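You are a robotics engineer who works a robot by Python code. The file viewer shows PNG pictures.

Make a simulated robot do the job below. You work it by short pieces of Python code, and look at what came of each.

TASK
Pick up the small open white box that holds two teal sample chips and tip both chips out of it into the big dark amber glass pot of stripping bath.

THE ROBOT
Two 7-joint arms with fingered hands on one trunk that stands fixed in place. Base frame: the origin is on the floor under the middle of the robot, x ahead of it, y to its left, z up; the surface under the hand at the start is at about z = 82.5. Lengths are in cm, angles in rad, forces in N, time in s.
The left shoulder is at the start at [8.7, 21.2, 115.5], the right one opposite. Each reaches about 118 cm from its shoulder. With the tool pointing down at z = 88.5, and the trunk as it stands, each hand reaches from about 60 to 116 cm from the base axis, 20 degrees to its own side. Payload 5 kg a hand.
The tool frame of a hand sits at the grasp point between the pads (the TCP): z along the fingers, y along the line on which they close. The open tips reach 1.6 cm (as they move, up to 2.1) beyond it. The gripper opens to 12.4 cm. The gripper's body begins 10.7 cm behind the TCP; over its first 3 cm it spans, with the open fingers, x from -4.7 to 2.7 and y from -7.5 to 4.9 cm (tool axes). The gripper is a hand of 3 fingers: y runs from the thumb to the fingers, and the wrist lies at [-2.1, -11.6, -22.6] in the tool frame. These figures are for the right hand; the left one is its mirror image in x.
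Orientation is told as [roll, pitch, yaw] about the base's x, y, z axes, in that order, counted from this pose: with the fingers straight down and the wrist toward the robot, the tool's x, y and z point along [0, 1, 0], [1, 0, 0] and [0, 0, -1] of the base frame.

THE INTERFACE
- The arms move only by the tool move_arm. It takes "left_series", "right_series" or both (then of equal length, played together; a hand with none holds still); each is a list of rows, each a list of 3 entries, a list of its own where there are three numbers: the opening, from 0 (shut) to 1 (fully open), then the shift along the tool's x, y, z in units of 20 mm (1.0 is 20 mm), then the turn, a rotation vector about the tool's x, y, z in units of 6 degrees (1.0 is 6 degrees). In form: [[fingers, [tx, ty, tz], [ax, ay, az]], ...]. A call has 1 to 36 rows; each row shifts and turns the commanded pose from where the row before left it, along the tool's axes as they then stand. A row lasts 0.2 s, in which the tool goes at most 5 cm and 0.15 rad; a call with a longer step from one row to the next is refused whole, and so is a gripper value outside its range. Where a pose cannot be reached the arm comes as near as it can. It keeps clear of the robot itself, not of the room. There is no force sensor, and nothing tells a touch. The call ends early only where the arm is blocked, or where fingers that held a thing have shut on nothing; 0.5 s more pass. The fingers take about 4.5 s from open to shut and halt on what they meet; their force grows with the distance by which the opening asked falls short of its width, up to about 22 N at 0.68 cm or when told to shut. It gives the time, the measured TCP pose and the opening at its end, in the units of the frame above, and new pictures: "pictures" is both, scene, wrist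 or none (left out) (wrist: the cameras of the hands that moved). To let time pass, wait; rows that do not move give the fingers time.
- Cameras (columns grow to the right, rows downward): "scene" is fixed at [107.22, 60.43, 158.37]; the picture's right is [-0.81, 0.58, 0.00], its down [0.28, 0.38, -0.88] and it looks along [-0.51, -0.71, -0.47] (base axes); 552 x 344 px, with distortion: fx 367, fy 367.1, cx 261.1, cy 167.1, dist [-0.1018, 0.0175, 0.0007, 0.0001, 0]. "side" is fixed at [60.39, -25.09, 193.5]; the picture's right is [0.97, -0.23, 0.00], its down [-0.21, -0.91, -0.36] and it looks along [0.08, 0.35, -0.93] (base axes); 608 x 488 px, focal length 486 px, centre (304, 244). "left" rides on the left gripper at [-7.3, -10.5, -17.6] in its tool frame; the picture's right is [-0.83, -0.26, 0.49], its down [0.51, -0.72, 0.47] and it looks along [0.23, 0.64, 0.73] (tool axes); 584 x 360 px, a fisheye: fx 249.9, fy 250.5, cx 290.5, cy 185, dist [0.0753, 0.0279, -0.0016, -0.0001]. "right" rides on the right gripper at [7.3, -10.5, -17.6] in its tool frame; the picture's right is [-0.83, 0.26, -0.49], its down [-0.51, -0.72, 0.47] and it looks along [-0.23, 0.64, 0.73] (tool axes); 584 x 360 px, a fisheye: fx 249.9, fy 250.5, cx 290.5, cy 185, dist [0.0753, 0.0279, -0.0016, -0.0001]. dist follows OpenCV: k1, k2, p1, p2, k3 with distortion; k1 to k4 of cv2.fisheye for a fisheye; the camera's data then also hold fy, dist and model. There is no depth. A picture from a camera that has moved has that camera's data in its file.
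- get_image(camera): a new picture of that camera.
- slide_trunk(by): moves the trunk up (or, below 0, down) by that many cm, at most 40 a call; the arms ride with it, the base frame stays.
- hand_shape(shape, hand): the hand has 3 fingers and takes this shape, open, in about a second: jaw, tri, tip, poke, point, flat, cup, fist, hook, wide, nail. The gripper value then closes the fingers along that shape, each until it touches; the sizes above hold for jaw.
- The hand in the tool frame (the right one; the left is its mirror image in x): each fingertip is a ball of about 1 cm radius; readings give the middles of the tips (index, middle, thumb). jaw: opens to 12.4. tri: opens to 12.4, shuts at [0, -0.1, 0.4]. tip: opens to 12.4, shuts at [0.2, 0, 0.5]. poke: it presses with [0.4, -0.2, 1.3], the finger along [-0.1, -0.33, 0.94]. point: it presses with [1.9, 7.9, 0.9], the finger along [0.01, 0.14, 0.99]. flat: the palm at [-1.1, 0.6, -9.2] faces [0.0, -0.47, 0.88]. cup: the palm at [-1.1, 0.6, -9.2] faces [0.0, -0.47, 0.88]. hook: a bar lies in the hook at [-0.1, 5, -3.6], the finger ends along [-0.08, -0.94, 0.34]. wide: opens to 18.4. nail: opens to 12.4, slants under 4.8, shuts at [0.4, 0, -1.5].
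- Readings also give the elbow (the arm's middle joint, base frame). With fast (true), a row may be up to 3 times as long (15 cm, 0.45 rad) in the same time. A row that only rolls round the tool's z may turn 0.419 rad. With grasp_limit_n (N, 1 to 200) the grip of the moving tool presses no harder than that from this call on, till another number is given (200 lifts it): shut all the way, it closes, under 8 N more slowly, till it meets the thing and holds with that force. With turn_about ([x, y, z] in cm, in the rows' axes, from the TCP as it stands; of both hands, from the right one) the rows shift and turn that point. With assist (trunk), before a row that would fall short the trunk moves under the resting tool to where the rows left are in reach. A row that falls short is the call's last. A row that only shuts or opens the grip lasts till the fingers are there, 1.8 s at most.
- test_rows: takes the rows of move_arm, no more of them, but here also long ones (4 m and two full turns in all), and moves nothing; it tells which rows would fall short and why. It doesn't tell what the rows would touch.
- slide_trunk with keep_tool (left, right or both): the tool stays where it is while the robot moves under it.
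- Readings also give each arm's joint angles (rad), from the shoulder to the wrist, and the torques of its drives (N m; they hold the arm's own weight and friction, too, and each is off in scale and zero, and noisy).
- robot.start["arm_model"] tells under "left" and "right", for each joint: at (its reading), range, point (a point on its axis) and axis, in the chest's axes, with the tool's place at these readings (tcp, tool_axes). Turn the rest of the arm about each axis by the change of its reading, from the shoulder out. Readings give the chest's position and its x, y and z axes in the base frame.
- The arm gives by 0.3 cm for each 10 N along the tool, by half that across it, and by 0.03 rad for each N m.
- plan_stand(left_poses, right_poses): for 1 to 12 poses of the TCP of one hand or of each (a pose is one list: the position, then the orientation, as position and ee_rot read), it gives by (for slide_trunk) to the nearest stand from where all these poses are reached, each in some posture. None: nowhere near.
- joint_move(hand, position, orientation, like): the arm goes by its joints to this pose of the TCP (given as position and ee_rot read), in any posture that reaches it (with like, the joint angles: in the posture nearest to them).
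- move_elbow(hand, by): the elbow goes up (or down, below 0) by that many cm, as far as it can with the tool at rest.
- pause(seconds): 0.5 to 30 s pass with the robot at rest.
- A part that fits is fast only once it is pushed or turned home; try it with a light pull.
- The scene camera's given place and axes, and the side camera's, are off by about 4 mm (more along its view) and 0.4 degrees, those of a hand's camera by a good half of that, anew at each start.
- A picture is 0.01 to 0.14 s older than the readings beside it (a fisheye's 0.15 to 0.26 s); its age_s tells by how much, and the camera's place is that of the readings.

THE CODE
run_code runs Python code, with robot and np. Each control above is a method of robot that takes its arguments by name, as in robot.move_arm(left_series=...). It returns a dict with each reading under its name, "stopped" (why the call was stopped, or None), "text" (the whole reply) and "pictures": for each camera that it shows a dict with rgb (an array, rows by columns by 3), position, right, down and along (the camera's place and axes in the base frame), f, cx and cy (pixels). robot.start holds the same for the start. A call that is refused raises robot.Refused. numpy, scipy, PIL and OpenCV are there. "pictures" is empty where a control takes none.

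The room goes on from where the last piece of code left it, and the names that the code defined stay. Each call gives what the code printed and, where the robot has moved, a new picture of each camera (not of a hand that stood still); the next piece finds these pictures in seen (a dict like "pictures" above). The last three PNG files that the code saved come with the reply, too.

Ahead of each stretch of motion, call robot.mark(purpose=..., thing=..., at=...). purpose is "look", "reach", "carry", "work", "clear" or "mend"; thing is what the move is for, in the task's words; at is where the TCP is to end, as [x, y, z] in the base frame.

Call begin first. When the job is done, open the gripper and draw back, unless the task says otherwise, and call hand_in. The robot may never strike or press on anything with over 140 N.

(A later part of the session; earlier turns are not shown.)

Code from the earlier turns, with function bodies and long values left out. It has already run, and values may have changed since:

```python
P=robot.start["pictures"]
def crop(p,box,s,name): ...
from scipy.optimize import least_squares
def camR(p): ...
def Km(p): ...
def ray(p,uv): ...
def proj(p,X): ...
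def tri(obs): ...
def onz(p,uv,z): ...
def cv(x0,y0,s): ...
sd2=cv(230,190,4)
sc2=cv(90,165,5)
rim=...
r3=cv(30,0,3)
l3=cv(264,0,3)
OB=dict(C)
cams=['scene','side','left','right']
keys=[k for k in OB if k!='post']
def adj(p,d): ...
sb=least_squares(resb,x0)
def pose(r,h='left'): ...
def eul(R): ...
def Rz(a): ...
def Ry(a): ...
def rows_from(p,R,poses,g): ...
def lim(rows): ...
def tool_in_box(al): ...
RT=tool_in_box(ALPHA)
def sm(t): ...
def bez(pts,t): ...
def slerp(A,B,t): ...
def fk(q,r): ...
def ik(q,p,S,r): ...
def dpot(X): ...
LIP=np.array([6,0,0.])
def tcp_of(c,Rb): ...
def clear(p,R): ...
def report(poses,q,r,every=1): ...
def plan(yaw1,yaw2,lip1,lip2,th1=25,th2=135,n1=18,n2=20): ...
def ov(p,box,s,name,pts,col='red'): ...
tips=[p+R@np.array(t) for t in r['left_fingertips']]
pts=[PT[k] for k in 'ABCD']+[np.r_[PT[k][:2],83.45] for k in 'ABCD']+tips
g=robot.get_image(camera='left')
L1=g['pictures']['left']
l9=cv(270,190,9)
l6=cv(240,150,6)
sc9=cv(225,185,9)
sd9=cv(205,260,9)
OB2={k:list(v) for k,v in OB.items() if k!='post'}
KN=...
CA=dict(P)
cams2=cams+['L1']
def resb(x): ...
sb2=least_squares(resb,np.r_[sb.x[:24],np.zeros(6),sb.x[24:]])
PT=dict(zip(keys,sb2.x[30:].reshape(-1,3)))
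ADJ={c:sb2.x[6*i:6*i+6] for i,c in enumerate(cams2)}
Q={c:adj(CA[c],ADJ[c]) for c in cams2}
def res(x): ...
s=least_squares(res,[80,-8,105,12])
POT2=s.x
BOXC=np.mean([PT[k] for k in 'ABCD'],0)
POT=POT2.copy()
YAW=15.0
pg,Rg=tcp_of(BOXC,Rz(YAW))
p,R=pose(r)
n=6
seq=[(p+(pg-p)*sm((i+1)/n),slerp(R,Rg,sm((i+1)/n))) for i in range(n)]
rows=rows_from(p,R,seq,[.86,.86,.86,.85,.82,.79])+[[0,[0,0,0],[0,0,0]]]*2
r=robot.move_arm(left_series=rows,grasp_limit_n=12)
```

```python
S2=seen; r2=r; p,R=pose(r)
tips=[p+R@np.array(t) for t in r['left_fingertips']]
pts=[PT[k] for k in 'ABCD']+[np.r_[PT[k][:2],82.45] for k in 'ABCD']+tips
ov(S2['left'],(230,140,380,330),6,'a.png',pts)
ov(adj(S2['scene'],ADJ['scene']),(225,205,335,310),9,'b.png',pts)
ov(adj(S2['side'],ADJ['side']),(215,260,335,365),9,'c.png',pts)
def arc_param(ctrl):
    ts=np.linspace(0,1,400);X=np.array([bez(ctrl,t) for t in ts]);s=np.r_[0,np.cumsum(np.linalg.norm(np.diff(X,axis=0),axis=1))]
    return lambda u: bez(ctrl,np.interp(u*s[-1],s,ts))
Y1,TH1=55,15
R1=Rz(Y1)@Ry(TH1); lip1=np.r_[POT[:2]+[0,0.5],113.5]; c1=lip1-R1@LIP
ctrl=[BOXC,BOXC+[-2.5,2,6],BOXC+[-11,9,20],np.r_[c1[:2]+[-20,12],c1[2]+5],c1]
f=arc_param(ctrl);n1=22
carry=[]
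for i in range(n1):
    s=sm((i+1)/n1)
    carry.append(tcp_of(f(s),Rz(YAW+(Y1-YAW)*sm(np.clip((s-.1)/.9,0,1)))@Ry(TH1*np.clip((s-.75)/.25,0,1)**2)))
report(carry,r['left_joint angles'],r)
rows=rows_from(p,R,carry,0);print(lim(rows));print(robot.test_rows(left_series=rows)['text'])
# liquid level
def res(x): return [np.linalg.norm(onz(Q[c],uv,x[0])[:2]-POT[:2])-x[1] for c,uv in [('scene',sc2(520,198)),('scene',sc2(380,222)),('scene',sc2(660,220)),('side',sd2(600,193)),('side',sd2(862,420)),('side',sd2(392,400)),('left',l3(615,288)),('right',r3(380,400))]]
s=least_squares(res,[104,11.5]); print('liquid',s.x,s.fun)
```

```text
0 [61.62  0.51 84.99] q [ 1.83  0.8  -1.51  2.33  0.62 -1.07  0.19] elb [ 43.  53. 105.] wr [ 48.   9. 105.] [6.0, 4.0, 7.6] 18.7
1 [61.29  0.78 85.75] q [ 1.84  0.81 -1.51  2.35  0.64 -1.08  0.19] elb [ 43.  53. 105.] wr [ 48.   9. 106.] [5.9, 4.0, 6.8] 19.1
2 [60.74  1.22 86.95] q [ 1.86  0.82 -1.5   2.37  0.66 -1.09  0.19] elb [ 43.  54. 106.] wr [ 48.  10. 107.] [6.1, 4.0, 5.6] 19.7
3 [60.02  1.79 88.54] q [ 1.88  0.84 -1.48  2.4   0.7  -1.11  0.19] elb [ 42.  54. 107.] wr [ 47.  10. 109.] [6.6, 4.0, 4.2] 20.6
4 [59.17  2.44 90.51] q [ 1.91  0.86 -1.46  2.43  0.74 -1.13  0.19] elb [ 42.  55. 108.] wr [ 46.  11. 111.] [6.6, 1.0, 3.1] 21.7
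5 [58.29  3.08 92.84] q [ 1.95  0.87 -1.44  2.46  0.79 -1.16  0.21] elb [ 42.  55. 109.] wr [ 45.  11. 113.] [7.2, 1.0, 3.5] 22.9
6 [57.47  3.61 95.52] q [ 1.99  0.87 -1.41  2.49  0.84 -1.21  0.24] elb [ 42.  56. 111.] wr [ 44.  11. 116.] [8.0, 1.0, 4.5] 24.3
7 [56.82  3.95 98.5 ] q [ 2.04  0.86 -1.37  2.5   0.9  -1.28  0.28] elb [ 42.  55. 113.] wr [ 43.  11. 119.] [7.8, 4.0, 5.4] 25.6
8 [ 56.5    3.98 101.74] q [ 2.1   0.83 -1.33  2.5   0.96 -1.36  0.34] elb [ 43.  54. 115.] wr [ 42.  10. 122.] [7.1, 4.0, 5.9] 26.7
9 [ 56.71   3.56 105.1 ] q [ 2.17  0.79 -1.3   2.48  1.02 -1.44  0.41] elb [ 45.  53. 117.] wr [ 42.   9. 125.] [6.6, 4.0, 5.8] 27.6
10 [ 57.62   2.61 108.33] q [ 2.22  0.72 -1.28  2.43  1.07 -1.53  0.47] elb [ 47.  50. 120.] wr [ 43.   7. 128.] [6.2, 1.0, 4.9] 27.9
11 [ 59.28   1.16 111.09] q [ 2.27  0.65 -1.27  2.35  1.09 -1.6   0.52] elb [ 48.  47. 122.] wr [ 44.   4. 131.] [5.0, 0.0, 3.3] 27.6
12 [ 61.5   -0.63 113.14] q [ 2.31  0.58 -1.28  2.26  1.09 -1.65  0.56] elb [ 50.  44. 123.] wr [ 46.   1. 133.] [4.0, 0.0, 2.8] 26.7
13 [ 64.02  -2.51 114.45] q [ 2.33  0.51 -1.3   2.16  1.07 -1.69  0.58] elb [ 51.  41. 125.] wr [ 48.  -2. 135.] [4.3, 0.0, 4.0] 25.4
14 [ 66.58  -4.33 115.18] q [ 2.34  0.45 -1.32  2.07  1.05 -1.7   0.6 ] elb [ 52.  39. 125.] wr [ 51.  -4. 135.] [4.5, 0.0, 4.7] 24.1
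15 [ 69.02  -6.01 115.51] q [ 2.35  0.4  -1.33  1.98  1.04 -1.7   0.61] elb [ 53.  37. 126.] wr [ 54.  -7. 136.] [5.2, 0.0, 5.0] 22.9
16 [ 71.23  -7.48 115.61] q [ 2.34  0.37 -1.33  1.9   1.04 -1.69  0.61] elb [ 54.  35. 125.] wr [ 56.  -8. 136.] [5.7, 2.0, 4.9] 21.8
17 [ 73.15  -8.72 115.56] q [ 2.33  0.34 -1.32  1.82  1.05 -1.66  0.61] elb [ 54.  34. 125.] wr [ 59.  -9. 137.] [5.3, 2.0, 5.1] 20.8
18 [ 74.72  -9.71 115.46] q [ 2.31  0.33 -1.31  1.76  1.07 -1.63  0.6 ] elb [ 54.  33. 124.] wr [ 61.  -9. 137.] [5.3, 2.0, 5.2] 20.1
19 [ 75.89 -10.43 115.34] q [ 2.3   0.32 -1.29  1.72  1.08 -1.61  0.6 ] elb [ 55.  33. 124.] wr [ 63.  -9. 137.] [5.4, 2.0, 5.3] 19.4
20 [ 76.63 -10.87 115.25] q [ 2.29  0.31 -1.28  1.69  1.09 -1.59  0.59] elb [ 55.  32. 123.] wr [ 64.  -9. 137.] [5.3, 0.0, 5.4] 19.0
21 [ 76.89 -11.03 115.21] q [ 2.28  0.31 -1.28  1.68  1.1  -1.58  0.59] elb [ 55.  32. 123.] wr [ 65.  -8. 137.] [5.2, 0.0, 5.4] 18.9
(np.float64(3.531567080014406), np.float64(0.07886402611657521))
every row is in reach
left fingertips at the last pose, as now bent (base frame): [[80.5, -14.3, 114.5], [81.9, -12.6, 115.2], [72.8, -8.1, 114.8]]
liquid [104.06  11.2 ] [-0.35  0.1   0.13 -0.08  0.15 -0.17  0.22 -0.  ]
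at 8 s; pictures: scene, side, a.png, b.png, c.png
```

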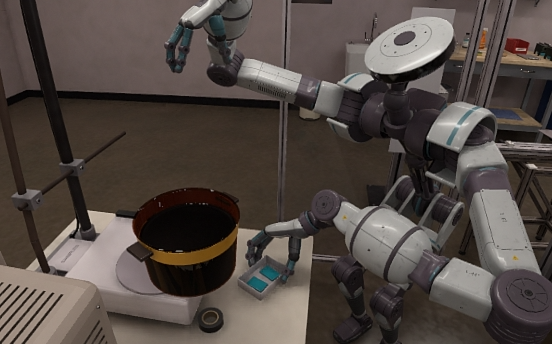

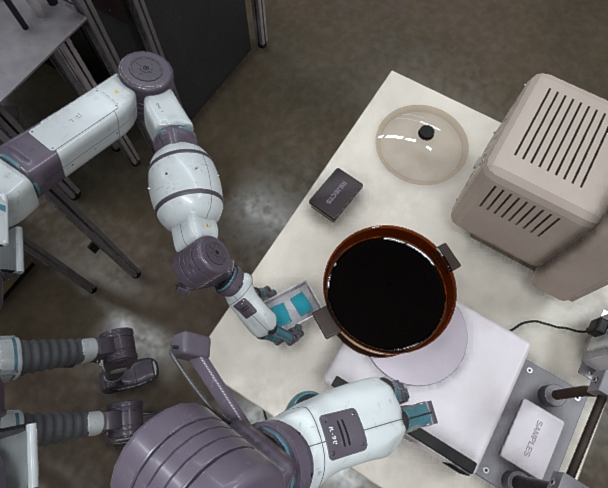

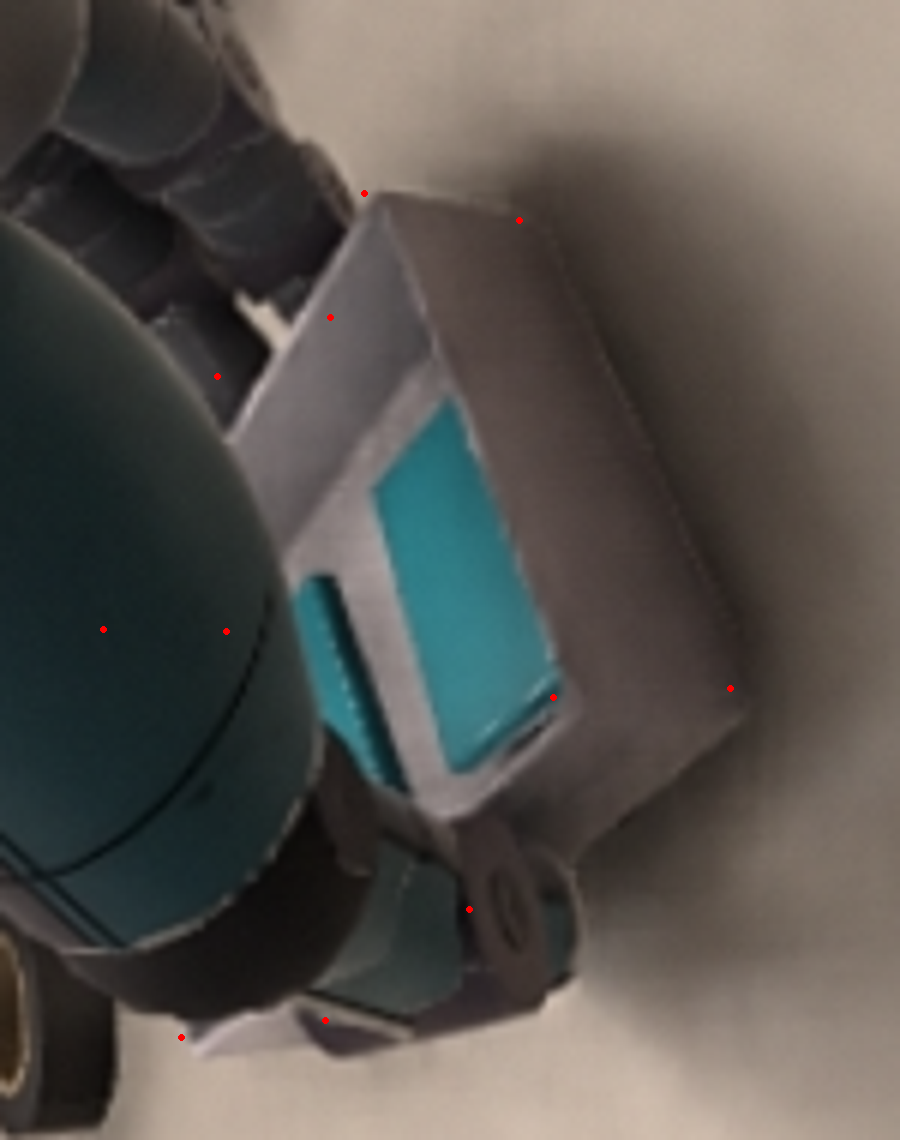

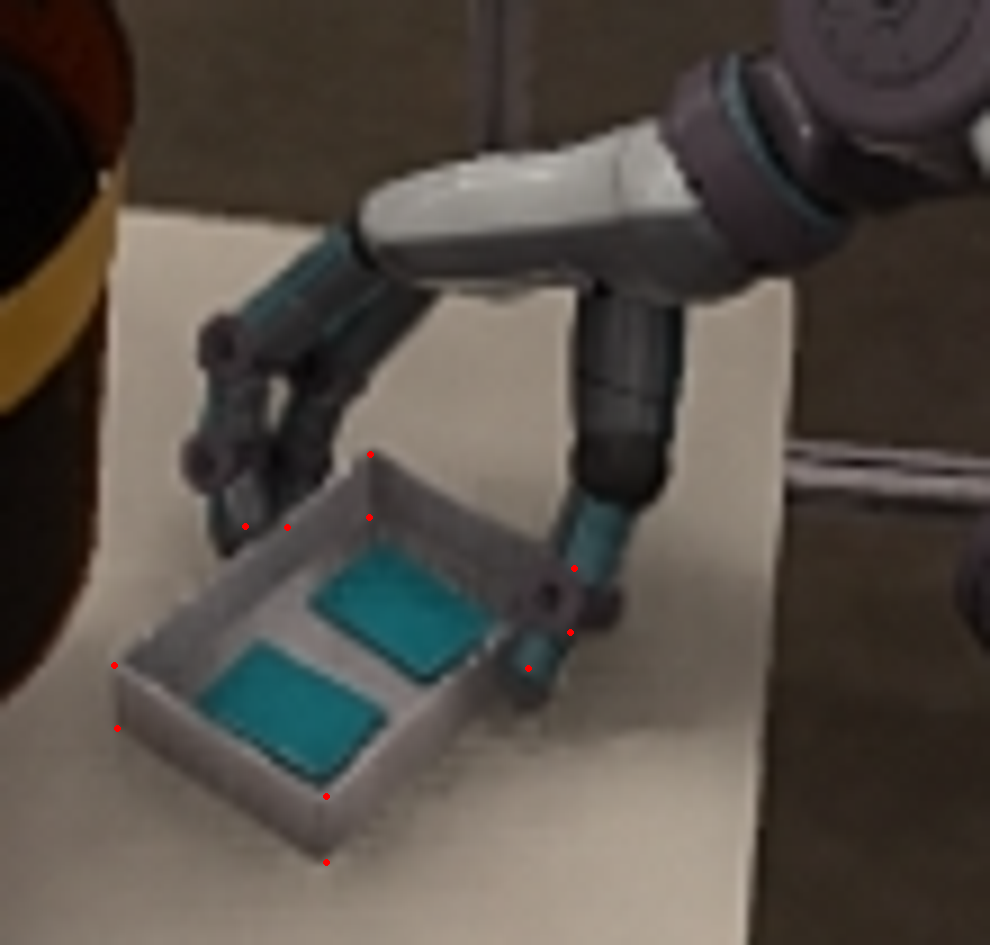

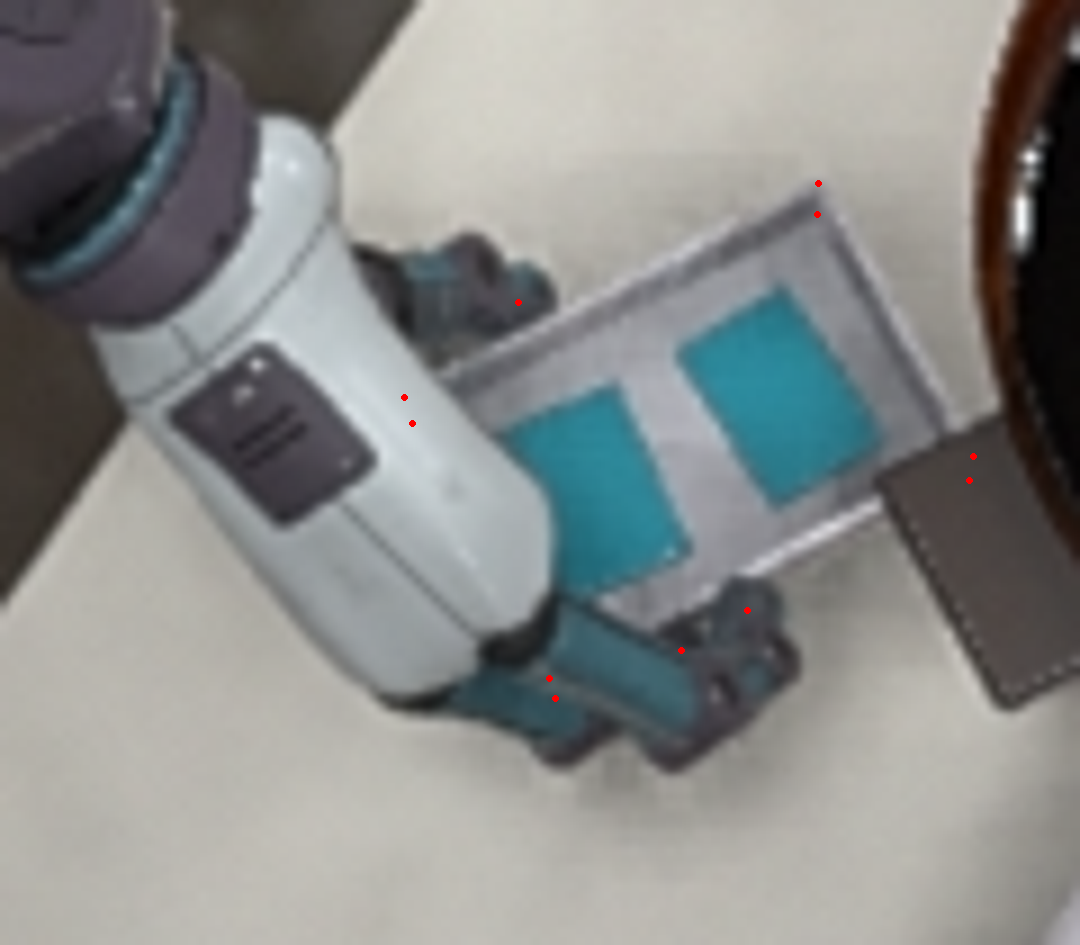

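```python
PG_read,RG_read=pose(r2)
TB=Rz(YAW).T@(PG_read-BOXC); print(TB)
def cpose(s): return tcp_of(f(s),Rz(YAW+(Y1-YAW)*sm(np.clip((s-.1)/.9,0,1)))@Ry(TH1*np.clip((s-.75)/.25,0,1)**2))
seq=[cpose(s) for s in (.008,.028,.06,.095,.12)]
robot.mark(purpose='carry',thing='small open white box',at=[float(v) for v in cpose(1)[0]])
r=robot.move_arm(left_series=rows_from(p,R,seq,0)); print(seq[-1][0]); print(r['stopped'],r['text'][:420])
```

```text
[-2.37  0.11 -0.31]
[59.29  2.37 90.13]
None clock: 9.0
left_position: [59.31, 2.52, 89.87]
left_ee_rot: [0.573, 0.002, -1.316]
left_opening: 7.92
left_shape: jaw
left_fingertips: [[-0.77, 4.86, 0.55], [1.46, 4.99, 0.49], [0.01, -5.0, 0.32]]
left_joint angles: [1.894, 0.857, -1.459, 2.421, 0.733, -1.119, 0.175]
left_joint torques: [29.01, 2.55, 14.51, 3.58, -1.08, 1.04, 0.05]
left_elbow: [41.83, 54.86, 107.68]
right_position: [64.71, -24.71, 136.8]
right_ee_rot
at 9 s; pictures: scene, left, side
```

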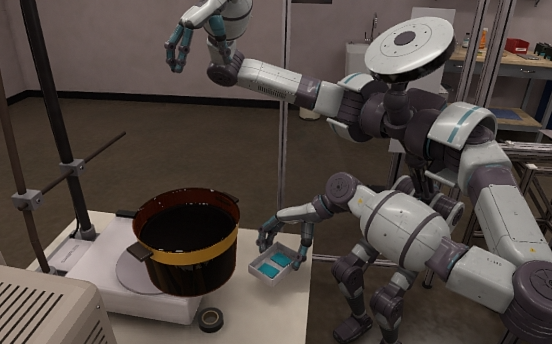

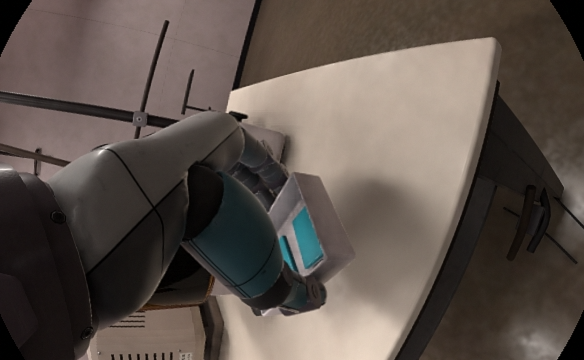

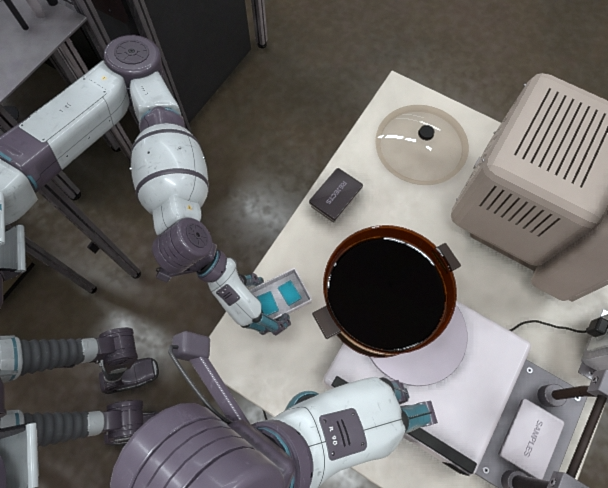

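```python
pc,Rc=seq[-1]
n=17
seq=[cpose(.12+.88*sm((i+1)/n)) for i in range(n)]
rows=rows_from(pc,Rc,seq,0);print(lim(rows),[clear(*s)[::2] for s in seq[4:12]])
robot.mark(purpose='carry',thing='small open white box',at=[float(v) for v in seq[-1][0]])
r=robot.move_arm(left_series=rows); pc,Rc=seq[-1]; print(pc,eul(Rc)); print(r['stopped'],r['text'])
```

```text
(np.float64(4.04458037853307), np.float64(0.08997430191192937)) [(np.float64(7.9), np.float64(5.4)), (np.float64(7.2), np.float64(5.9)), (np.float64(6.7), np.float64(5.7)), (np.float64(6.0), np.float64(4.5)), (np.float64(4.6), np.float64(2.7)), (np.float64(4.4), np.float64(3.6)), (np.float64(4.6), np.float64(4.6)), (np.float64(5.3), np.float64(5.0))]
[ 76.78 -10.99 115.36] [ 0.31  0.   -0.61]
None clock: 12.9
left_position: [76.71, -11.11, 115.24]
left_ee_rot: [0.315, 0.0, -0.614]
left_opening: 7.96
left_shape: jaw
left_fingertips: [[-0.77, 4.86, 0.55], [1.56, 4.87, 0.52], [-0.14, -5.06, 0.38]]
left_joint angles: [2.283, 0.309, -1.279, 1.682, 1.1, -1.58, 0.593]
left_joint torques: [40.66, 1.62, 17.99, -2.19, -1.35, 0.84, 0.03]
left_elbow: [54.73, 32.53, 123.2]
right_position: [64.72, -24.72, 136.8]
right_ee_rot: [0.0, -0.001, 0.0]
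right_opening: 12.35
right_shape: jaw
right_fingertips: [[0.89, 7.04, 0.43], [-1.62, 7.2, 0.55], [-0.03, -7.23, 0.23]]
right_joint angles: [2.426, 0.834, -0.895, 1.801, -1.73, 2.009, -2.292]
right_joint torques: [34.85, -7.23, 15.09, -4.92, 0.06, -1.0, -0.38]
right_elbow: [41.13, -54.67, 127.23]
left joints allow a turn about the tool's z of: [2.443, -1.745]
trunk travel left (down, up): [-34.8, 21.6]
chest position: [6.98, -0.1, 116.54]
chest axes: [[0.8419, 0.0, -0.5396], [0.0, 1.0, 0.0001], [0.5396, -0.0001, 0.8419]]
at 13 s; pictures: scene, left, side
```

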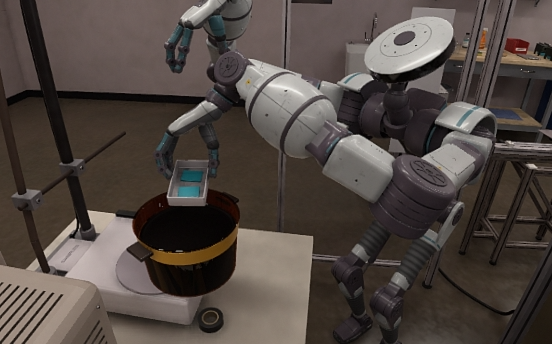

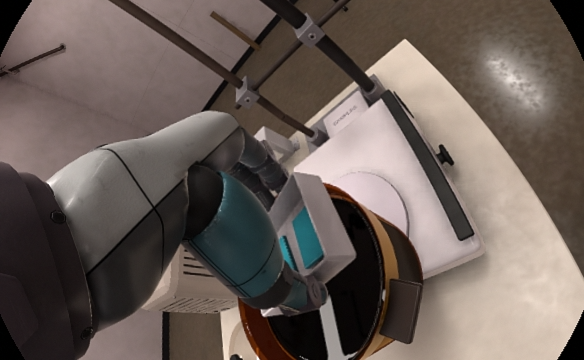

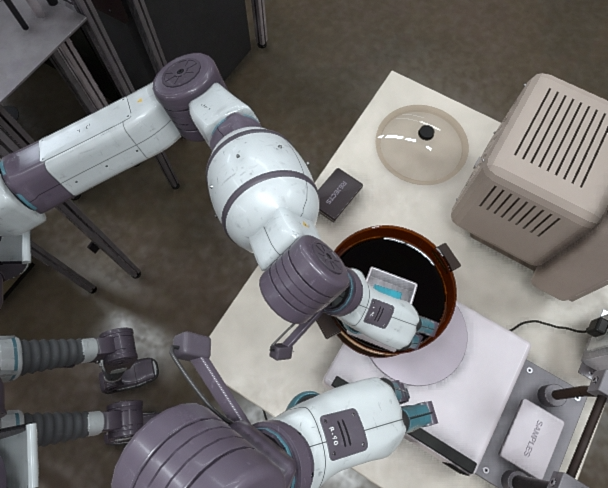

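```python
from scipy.interpolate import PchipInterpolator as PC
Y2=80
zl=PC([15,50,88,105,120,135,150],[113.5,110.3,108,108,109.6,113,117])
def ppose(th):
    u=np.clip((th-TH1)/(95-TH1),0,1); w=1-(1-u)**2
    Rb=Rz(Y1+(Y2-Y1)*w)@Ry(th)
    xy=lip1[:2]+(POT[:2]-2*Rz(Y2)[:2,0]-lip1[:2])*sm(u)
    return tcp_of(np.r_[xy,zl(th)]-Rb@LIP,Rb)
ths=[17,21,27,33.5,40,46.5,53,59.5,66,72,78,83,88,92,96,99.5,103,106.5,110,113,116,119,121.5,123.5,125]
pour=[ppose(t) for t in ths]
report(pour+[ppose(135),ppose(145)],r['left_joint angles'],r)
rows=rows_from(pc,Rc,pour,0);print(lim(rows));print(robot.test_rows(left_series=rows)['text'])
p,R=pose(r);Rb=R@RT.T;c=p-Rb@TB
pts=[c+Rb@[x,y,z] for x in(-6,6) for y in(-4,4) for z in(0,-2.7)]+[np.r_[POT[:2]+POT[3]*np.array([np.cos(a),np.sin(a)]),POT[2]] for a in np.linspace(0,6.28,24)]
ov(adj(seen['scene'],ADJ['scene']),(110,90,270,280),6,'a.png',pts)
ov(seen['left'],(220,150,440,360),5,'b.png',pts)
```

```text
0 [ 76.96 -11.04 115.44] q [ 2.28  0.31 -1.27  1.67  1.11 -1.58  0.61] elb [ 55.  32. 123.] wr [ 65.  -8. 138.] [5.5, 0.0, 5.6] 19.0
1 [ 77.32 -11.11 115.58] q [ 2.26  0.31 -1.24  1.64  1.13 -1.57  0.65] elb [ 55.  33. 122.] wr [ 66.  -7. 138.] [5.7, 0.0, 5.8] 18.9
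2 [ 77.86 -11.17 115.8 ] q [ 2.24  0.32 -1.21  1.62  1.16 -1.56  0.71] elb [ 55.  33. 121.] wr [ 68.  -6. 138.] [6.0, 0.0, 6.1] 18.7
3 [ 78.41 -11.15 116.02] q [ 2.21  0.33 -1.17  1.6   1.19 -1.54  0.78] elb [ 55.  34. 120.] wr [ 69.  -4. 139.] [6.3, 0.0, 6.4] 18.4
4 [ 78.91 -11.03 116.23] q [ 2.18  0.35 -1.13  1.59  1.21 -1.51  0.84] elb [ 55.  34. 119.] wr [ 70.  -2. 138.] [6.6, 0.0, 6.5] 18.1
5 [ 79.36 -10.83 116.42] q [ 2.15  0.37 -1.09  1.6   1.23 -1.47  0.9 ] elb [ 54.  36. 117.] wr [ 71.  -0. 138.] [7.0, 0.0, 6.6] 17.8
6 [ 79.75 -10.53 116.57] q [ 2.11  0.4  -1.05  1.61  1.24 -1.42  0.96] elb [ 54.  37. 116.] wr [ 72.   2. 137.] [7.3, 2.0, 6.5] 17.4
7 [ 80.08 -10.14 116.6 ] q [ 2.06  0.43 -1.01  1.62  1.26 -1.37  1.01] elb [ 53.  38. 114.] wr [ 72.   4. 136.] [7.5, 2.0, 6.4] 16.8
8 [ 80.35  -9.66 116.55] q [ 2.01  0.45 -0.97  1.64  1.27 -1.31  1.06] elb [ 53.  39. 112.] wr [ 72.   7. 134.] [7.6, 1.0, 6.3] 16.3
9 [ 80.56  -9.14 116.46] q [ 1.96  0.48 -0.93  1.66  1.28 -1.24  1.1 ] elb [ 52.  41. 110.] wr [ 73.   9. 133.] [7.6, 1.0, 6.1] 15.5
10 [ 80.74  -8.53 116.37] q [ 1.9   0.5  -0.89  1.68  1.3  -1.18  1.13] elb [ 51.  42. 107.] wr [ 73.  11. 131.] [7.7, 1.0, 6.1] 14.8
11 [ 80.87  -7.97 116.34] q [ 1.85  0.52 -0.86  1.7   1.32 -1.12  1.14] elb [ 50.  43. 106.] wr [ 73.  12. 129.] [7.8, 1.0, 6.1] 14.0
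12 [ 81.    -7.36 116.35] q [ 1.81  0.54 -0.82  1.71  1.34 -1.06  1.15] elb [ 50.  43. 104.] wr [ 73.  14. 128.] [8.0, 1.0, 6.0] 13.4
13 [ 81.09  -6.82 116.38] q [ 1.77  0.55 -0.79  1.71  1.36 -1.02  1.15] elb [ 49.  44. 102.] wr [ 73.  15. 126.] [8.1, 1.0, 6.0] 12.9
14 [ 81.19  -6.26 116.36] q [ 1.73  0.55 -0.77  1.72  1.39 -0.97  1.15] elb [ 48.  44. 101.] wr [ 73.  16. 125.] [7.7, 4.0, 6.0] 12.5
15 [ 81.28  -5.76 116.31] q [ 1.69  0.56 -0.74  1.72  1.41 -0.93  1.14] elb [ 48.  44. 100.] wr [ 74.  17. 123.] [7.4, 4.0, 6.0] 12.2
16 [ 81.37  -5.26 116.23] q [ 1.66  0.56 -0.72  1.72  1.44 -0.89  1.13] elb [47. 45. 98.] wr [ 74.  18. 122.] [6.9, 4.0, 6.1] 11.9
17 [ 81.46  -4.77 116.14] q [ 1.62  0.56 -0.69  1.72  1.47 -0.85  1.12] elb [46. 45. 97.] wr [ 74.  19. 121.] [6.3, 9.0, 6.1] 11.7
18 [ 81.54  -4.28 116.23] q [ 1.59  0.56 -0.67  1.72  1.5  -0.82  1.11] elb [46. 45. 96.] wr [ 74.  20. 119.] [5.6, 9.0, 6.2] 11.5
19 [ 81.61  -3.88 116.42] q [ 1.56  0.56 -0.64  1.72  1.53 -0.79  1.1 ] elb [45. 45. 95.] wr [ 74.  20. 118.] [5.2, 9.0, 6.3] 11.5
20 [ 81.68  -3.48 116.67] q [ 1.54  0.55 -0.62  1.72  1.56 -0.76  1.09] elb [45. 44. 94.] wr [ 74.  21. 117.] [4.9, 9.0, 6.5] 11.5
21 [ 81.75  -3.09 116.93] q [ 1.51  0.54 -0.6   1.72  1.59 -0.74  1.07] elb [44. 44. 93.] wr [ 74.  21. 116.] [4.6, 9.0, 6.7] 11.5
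22 [ 81.81  -2.77 117.14] q [ 1.49  0.54 -0.58  1.72  1.61 -0.72  1.06] elb [44. 44. 92.] wr [ 74.  22. 116.] [4.4, 9.0, 6.9] 11.5
23 [ 81.85  -2.52 117.37] q [ 1.47  0.53 -0.57  1.71  1.63 -0.7   1.06] elb [44. 44. 92.] wr [ 74.  22. 115.] [4.3, 9.0, 7.1] 11.4
24 [ 81.88  -2.34 117.57] q [ 1.46  0.52 -0.56  1.71  1.64 -0.69  1.05] elb [44. 43. 91.] wr [ 74.  22. 115.] [4.2, 9.0, 7.3] 11.4
25 [ 82.09  -1.2  119.14] q [ 1.4   0.48 -0.49  1.71  1.73 -0.62  1.02] elb [43. 42. 89.] wr [ 74.  22. 112.] [4.1, 9.0, 8.9] 11.2
26 [ 82.26  -0.24 120.66] q [ 1.34  0.42 -0.42  1.71  1.81 -0.56  0.99] elb [42. 39. 86.] wr [ 74.  22. 110.] [3.9, 9.0, 10.5] 10.5
(np.float64(0.6343665462257784), np.float64(0.1271217010702846))
every row is in reach
left fingertips at the last pose, as now bent (base frame): [[86.6, -3.7, 118.3], [86.6, -3.7, 116.0], [76.9, -1.8, 117.6]]
at 13 s; pictures: scene, side, a.png, b.png
```

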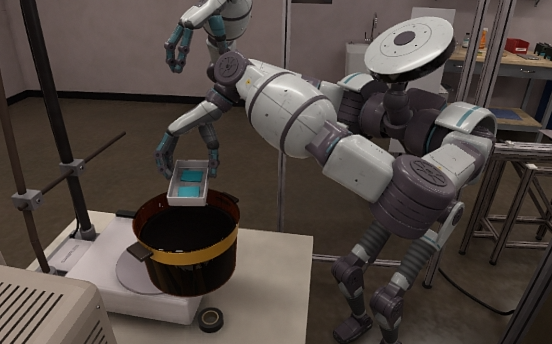

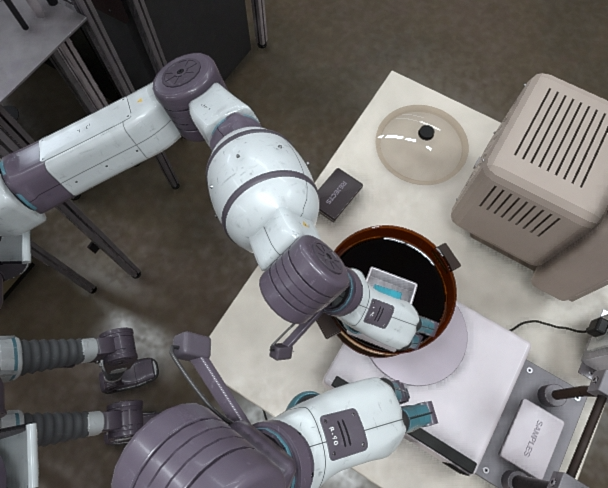

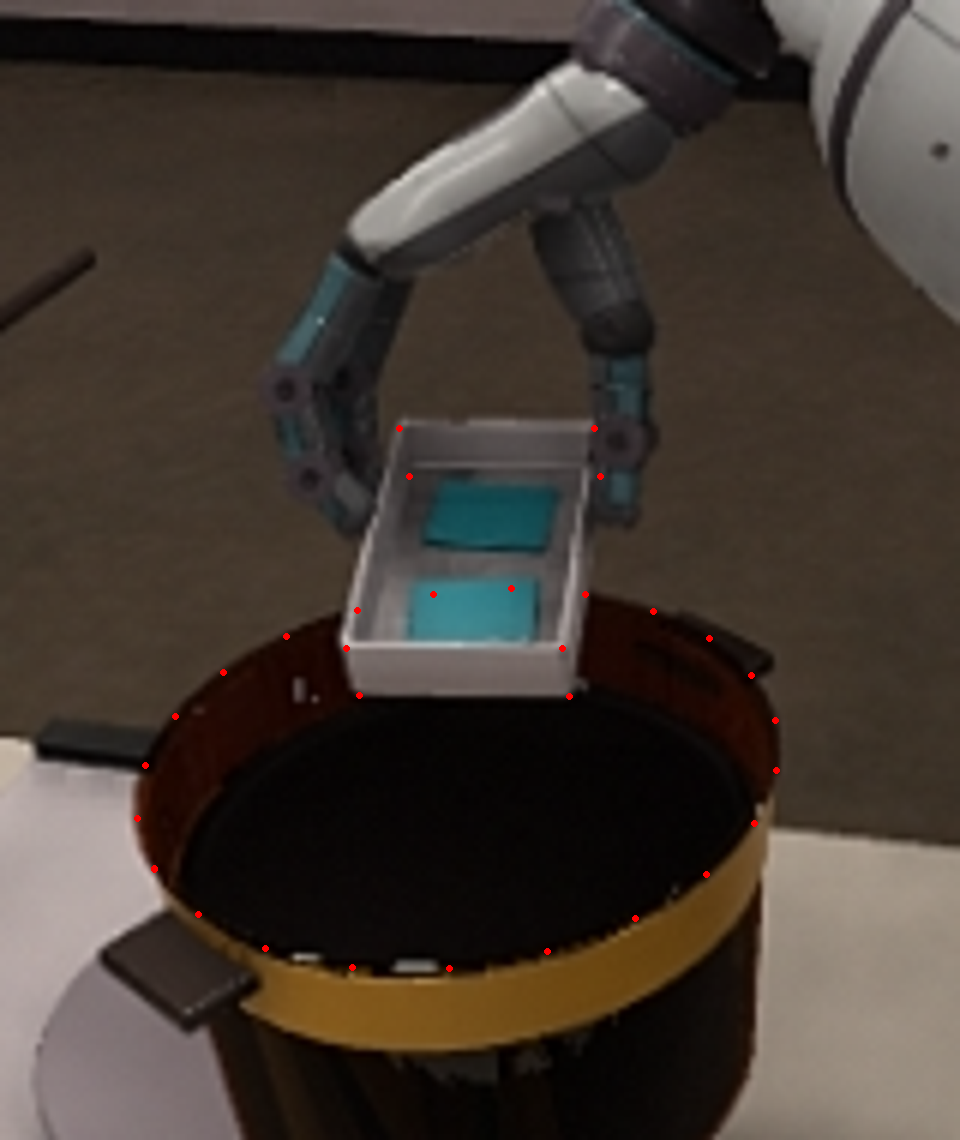

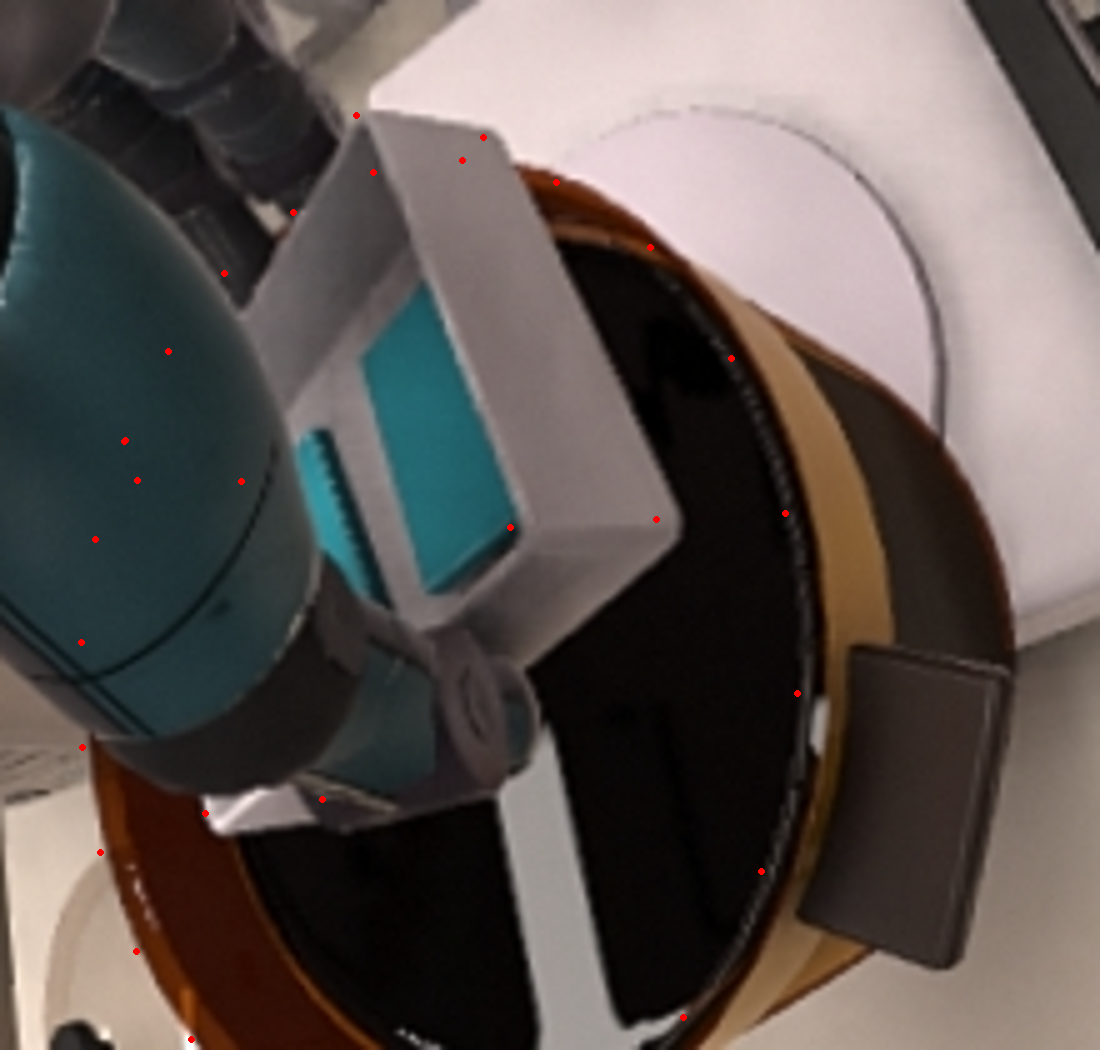

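```python
robot.mark(purpose='work',thing='tip both teal sample chips from the white box into the amber glass pot',at=[float(v) for v in pour[-1][0]])
r=robot.move_arm(left_series=rows); pc,Rc=pour[-1]; print(pc,eul(Rc)); print(r['stopped'],r['text'][:420])
g=robot.get_image(camera='scene')['pictures']['scene']; crop(g,(110,100,270,290),6,'a.png')
g=robot.get_image(camera='right')['pictures']['right']; crop(g,(60,90,240,260),6,'b.png')
g=robot.get_image(camera='left')['pictures']['left']; crop(g,(150,140,400,360),4,'c.png')
```

```text
[ 81.88  -2.34 117.57] [-1.61  0.   -0.17]
None clock: 18.1
left_position: [81.93, -2.42, 117.53]
left_ee_rot: [-1.604, -0.002, -0.177]
left_opening: 8.0
left_shape: jaw
left_fingertips: [[-0.77, 4.86, 0.55], [1.56, 4.87, 0.52], [-0.14, -5.06, 0.38]]
left_joint angles: [1.463, 0.524, -0.557, 1.714, 1.642, -0.691, 1.047]
left_joint torques: [38.15, 5.92, 15.13, 10.8, 0.65, 2.12, -0.2]
left_elbow: [43.53, 43.65, 91.06]
right_position: [64.72, -24.71, 136.8]
right_ee
at 18 s; pictures: scene, left, side, a.png, b.png, c.png
```

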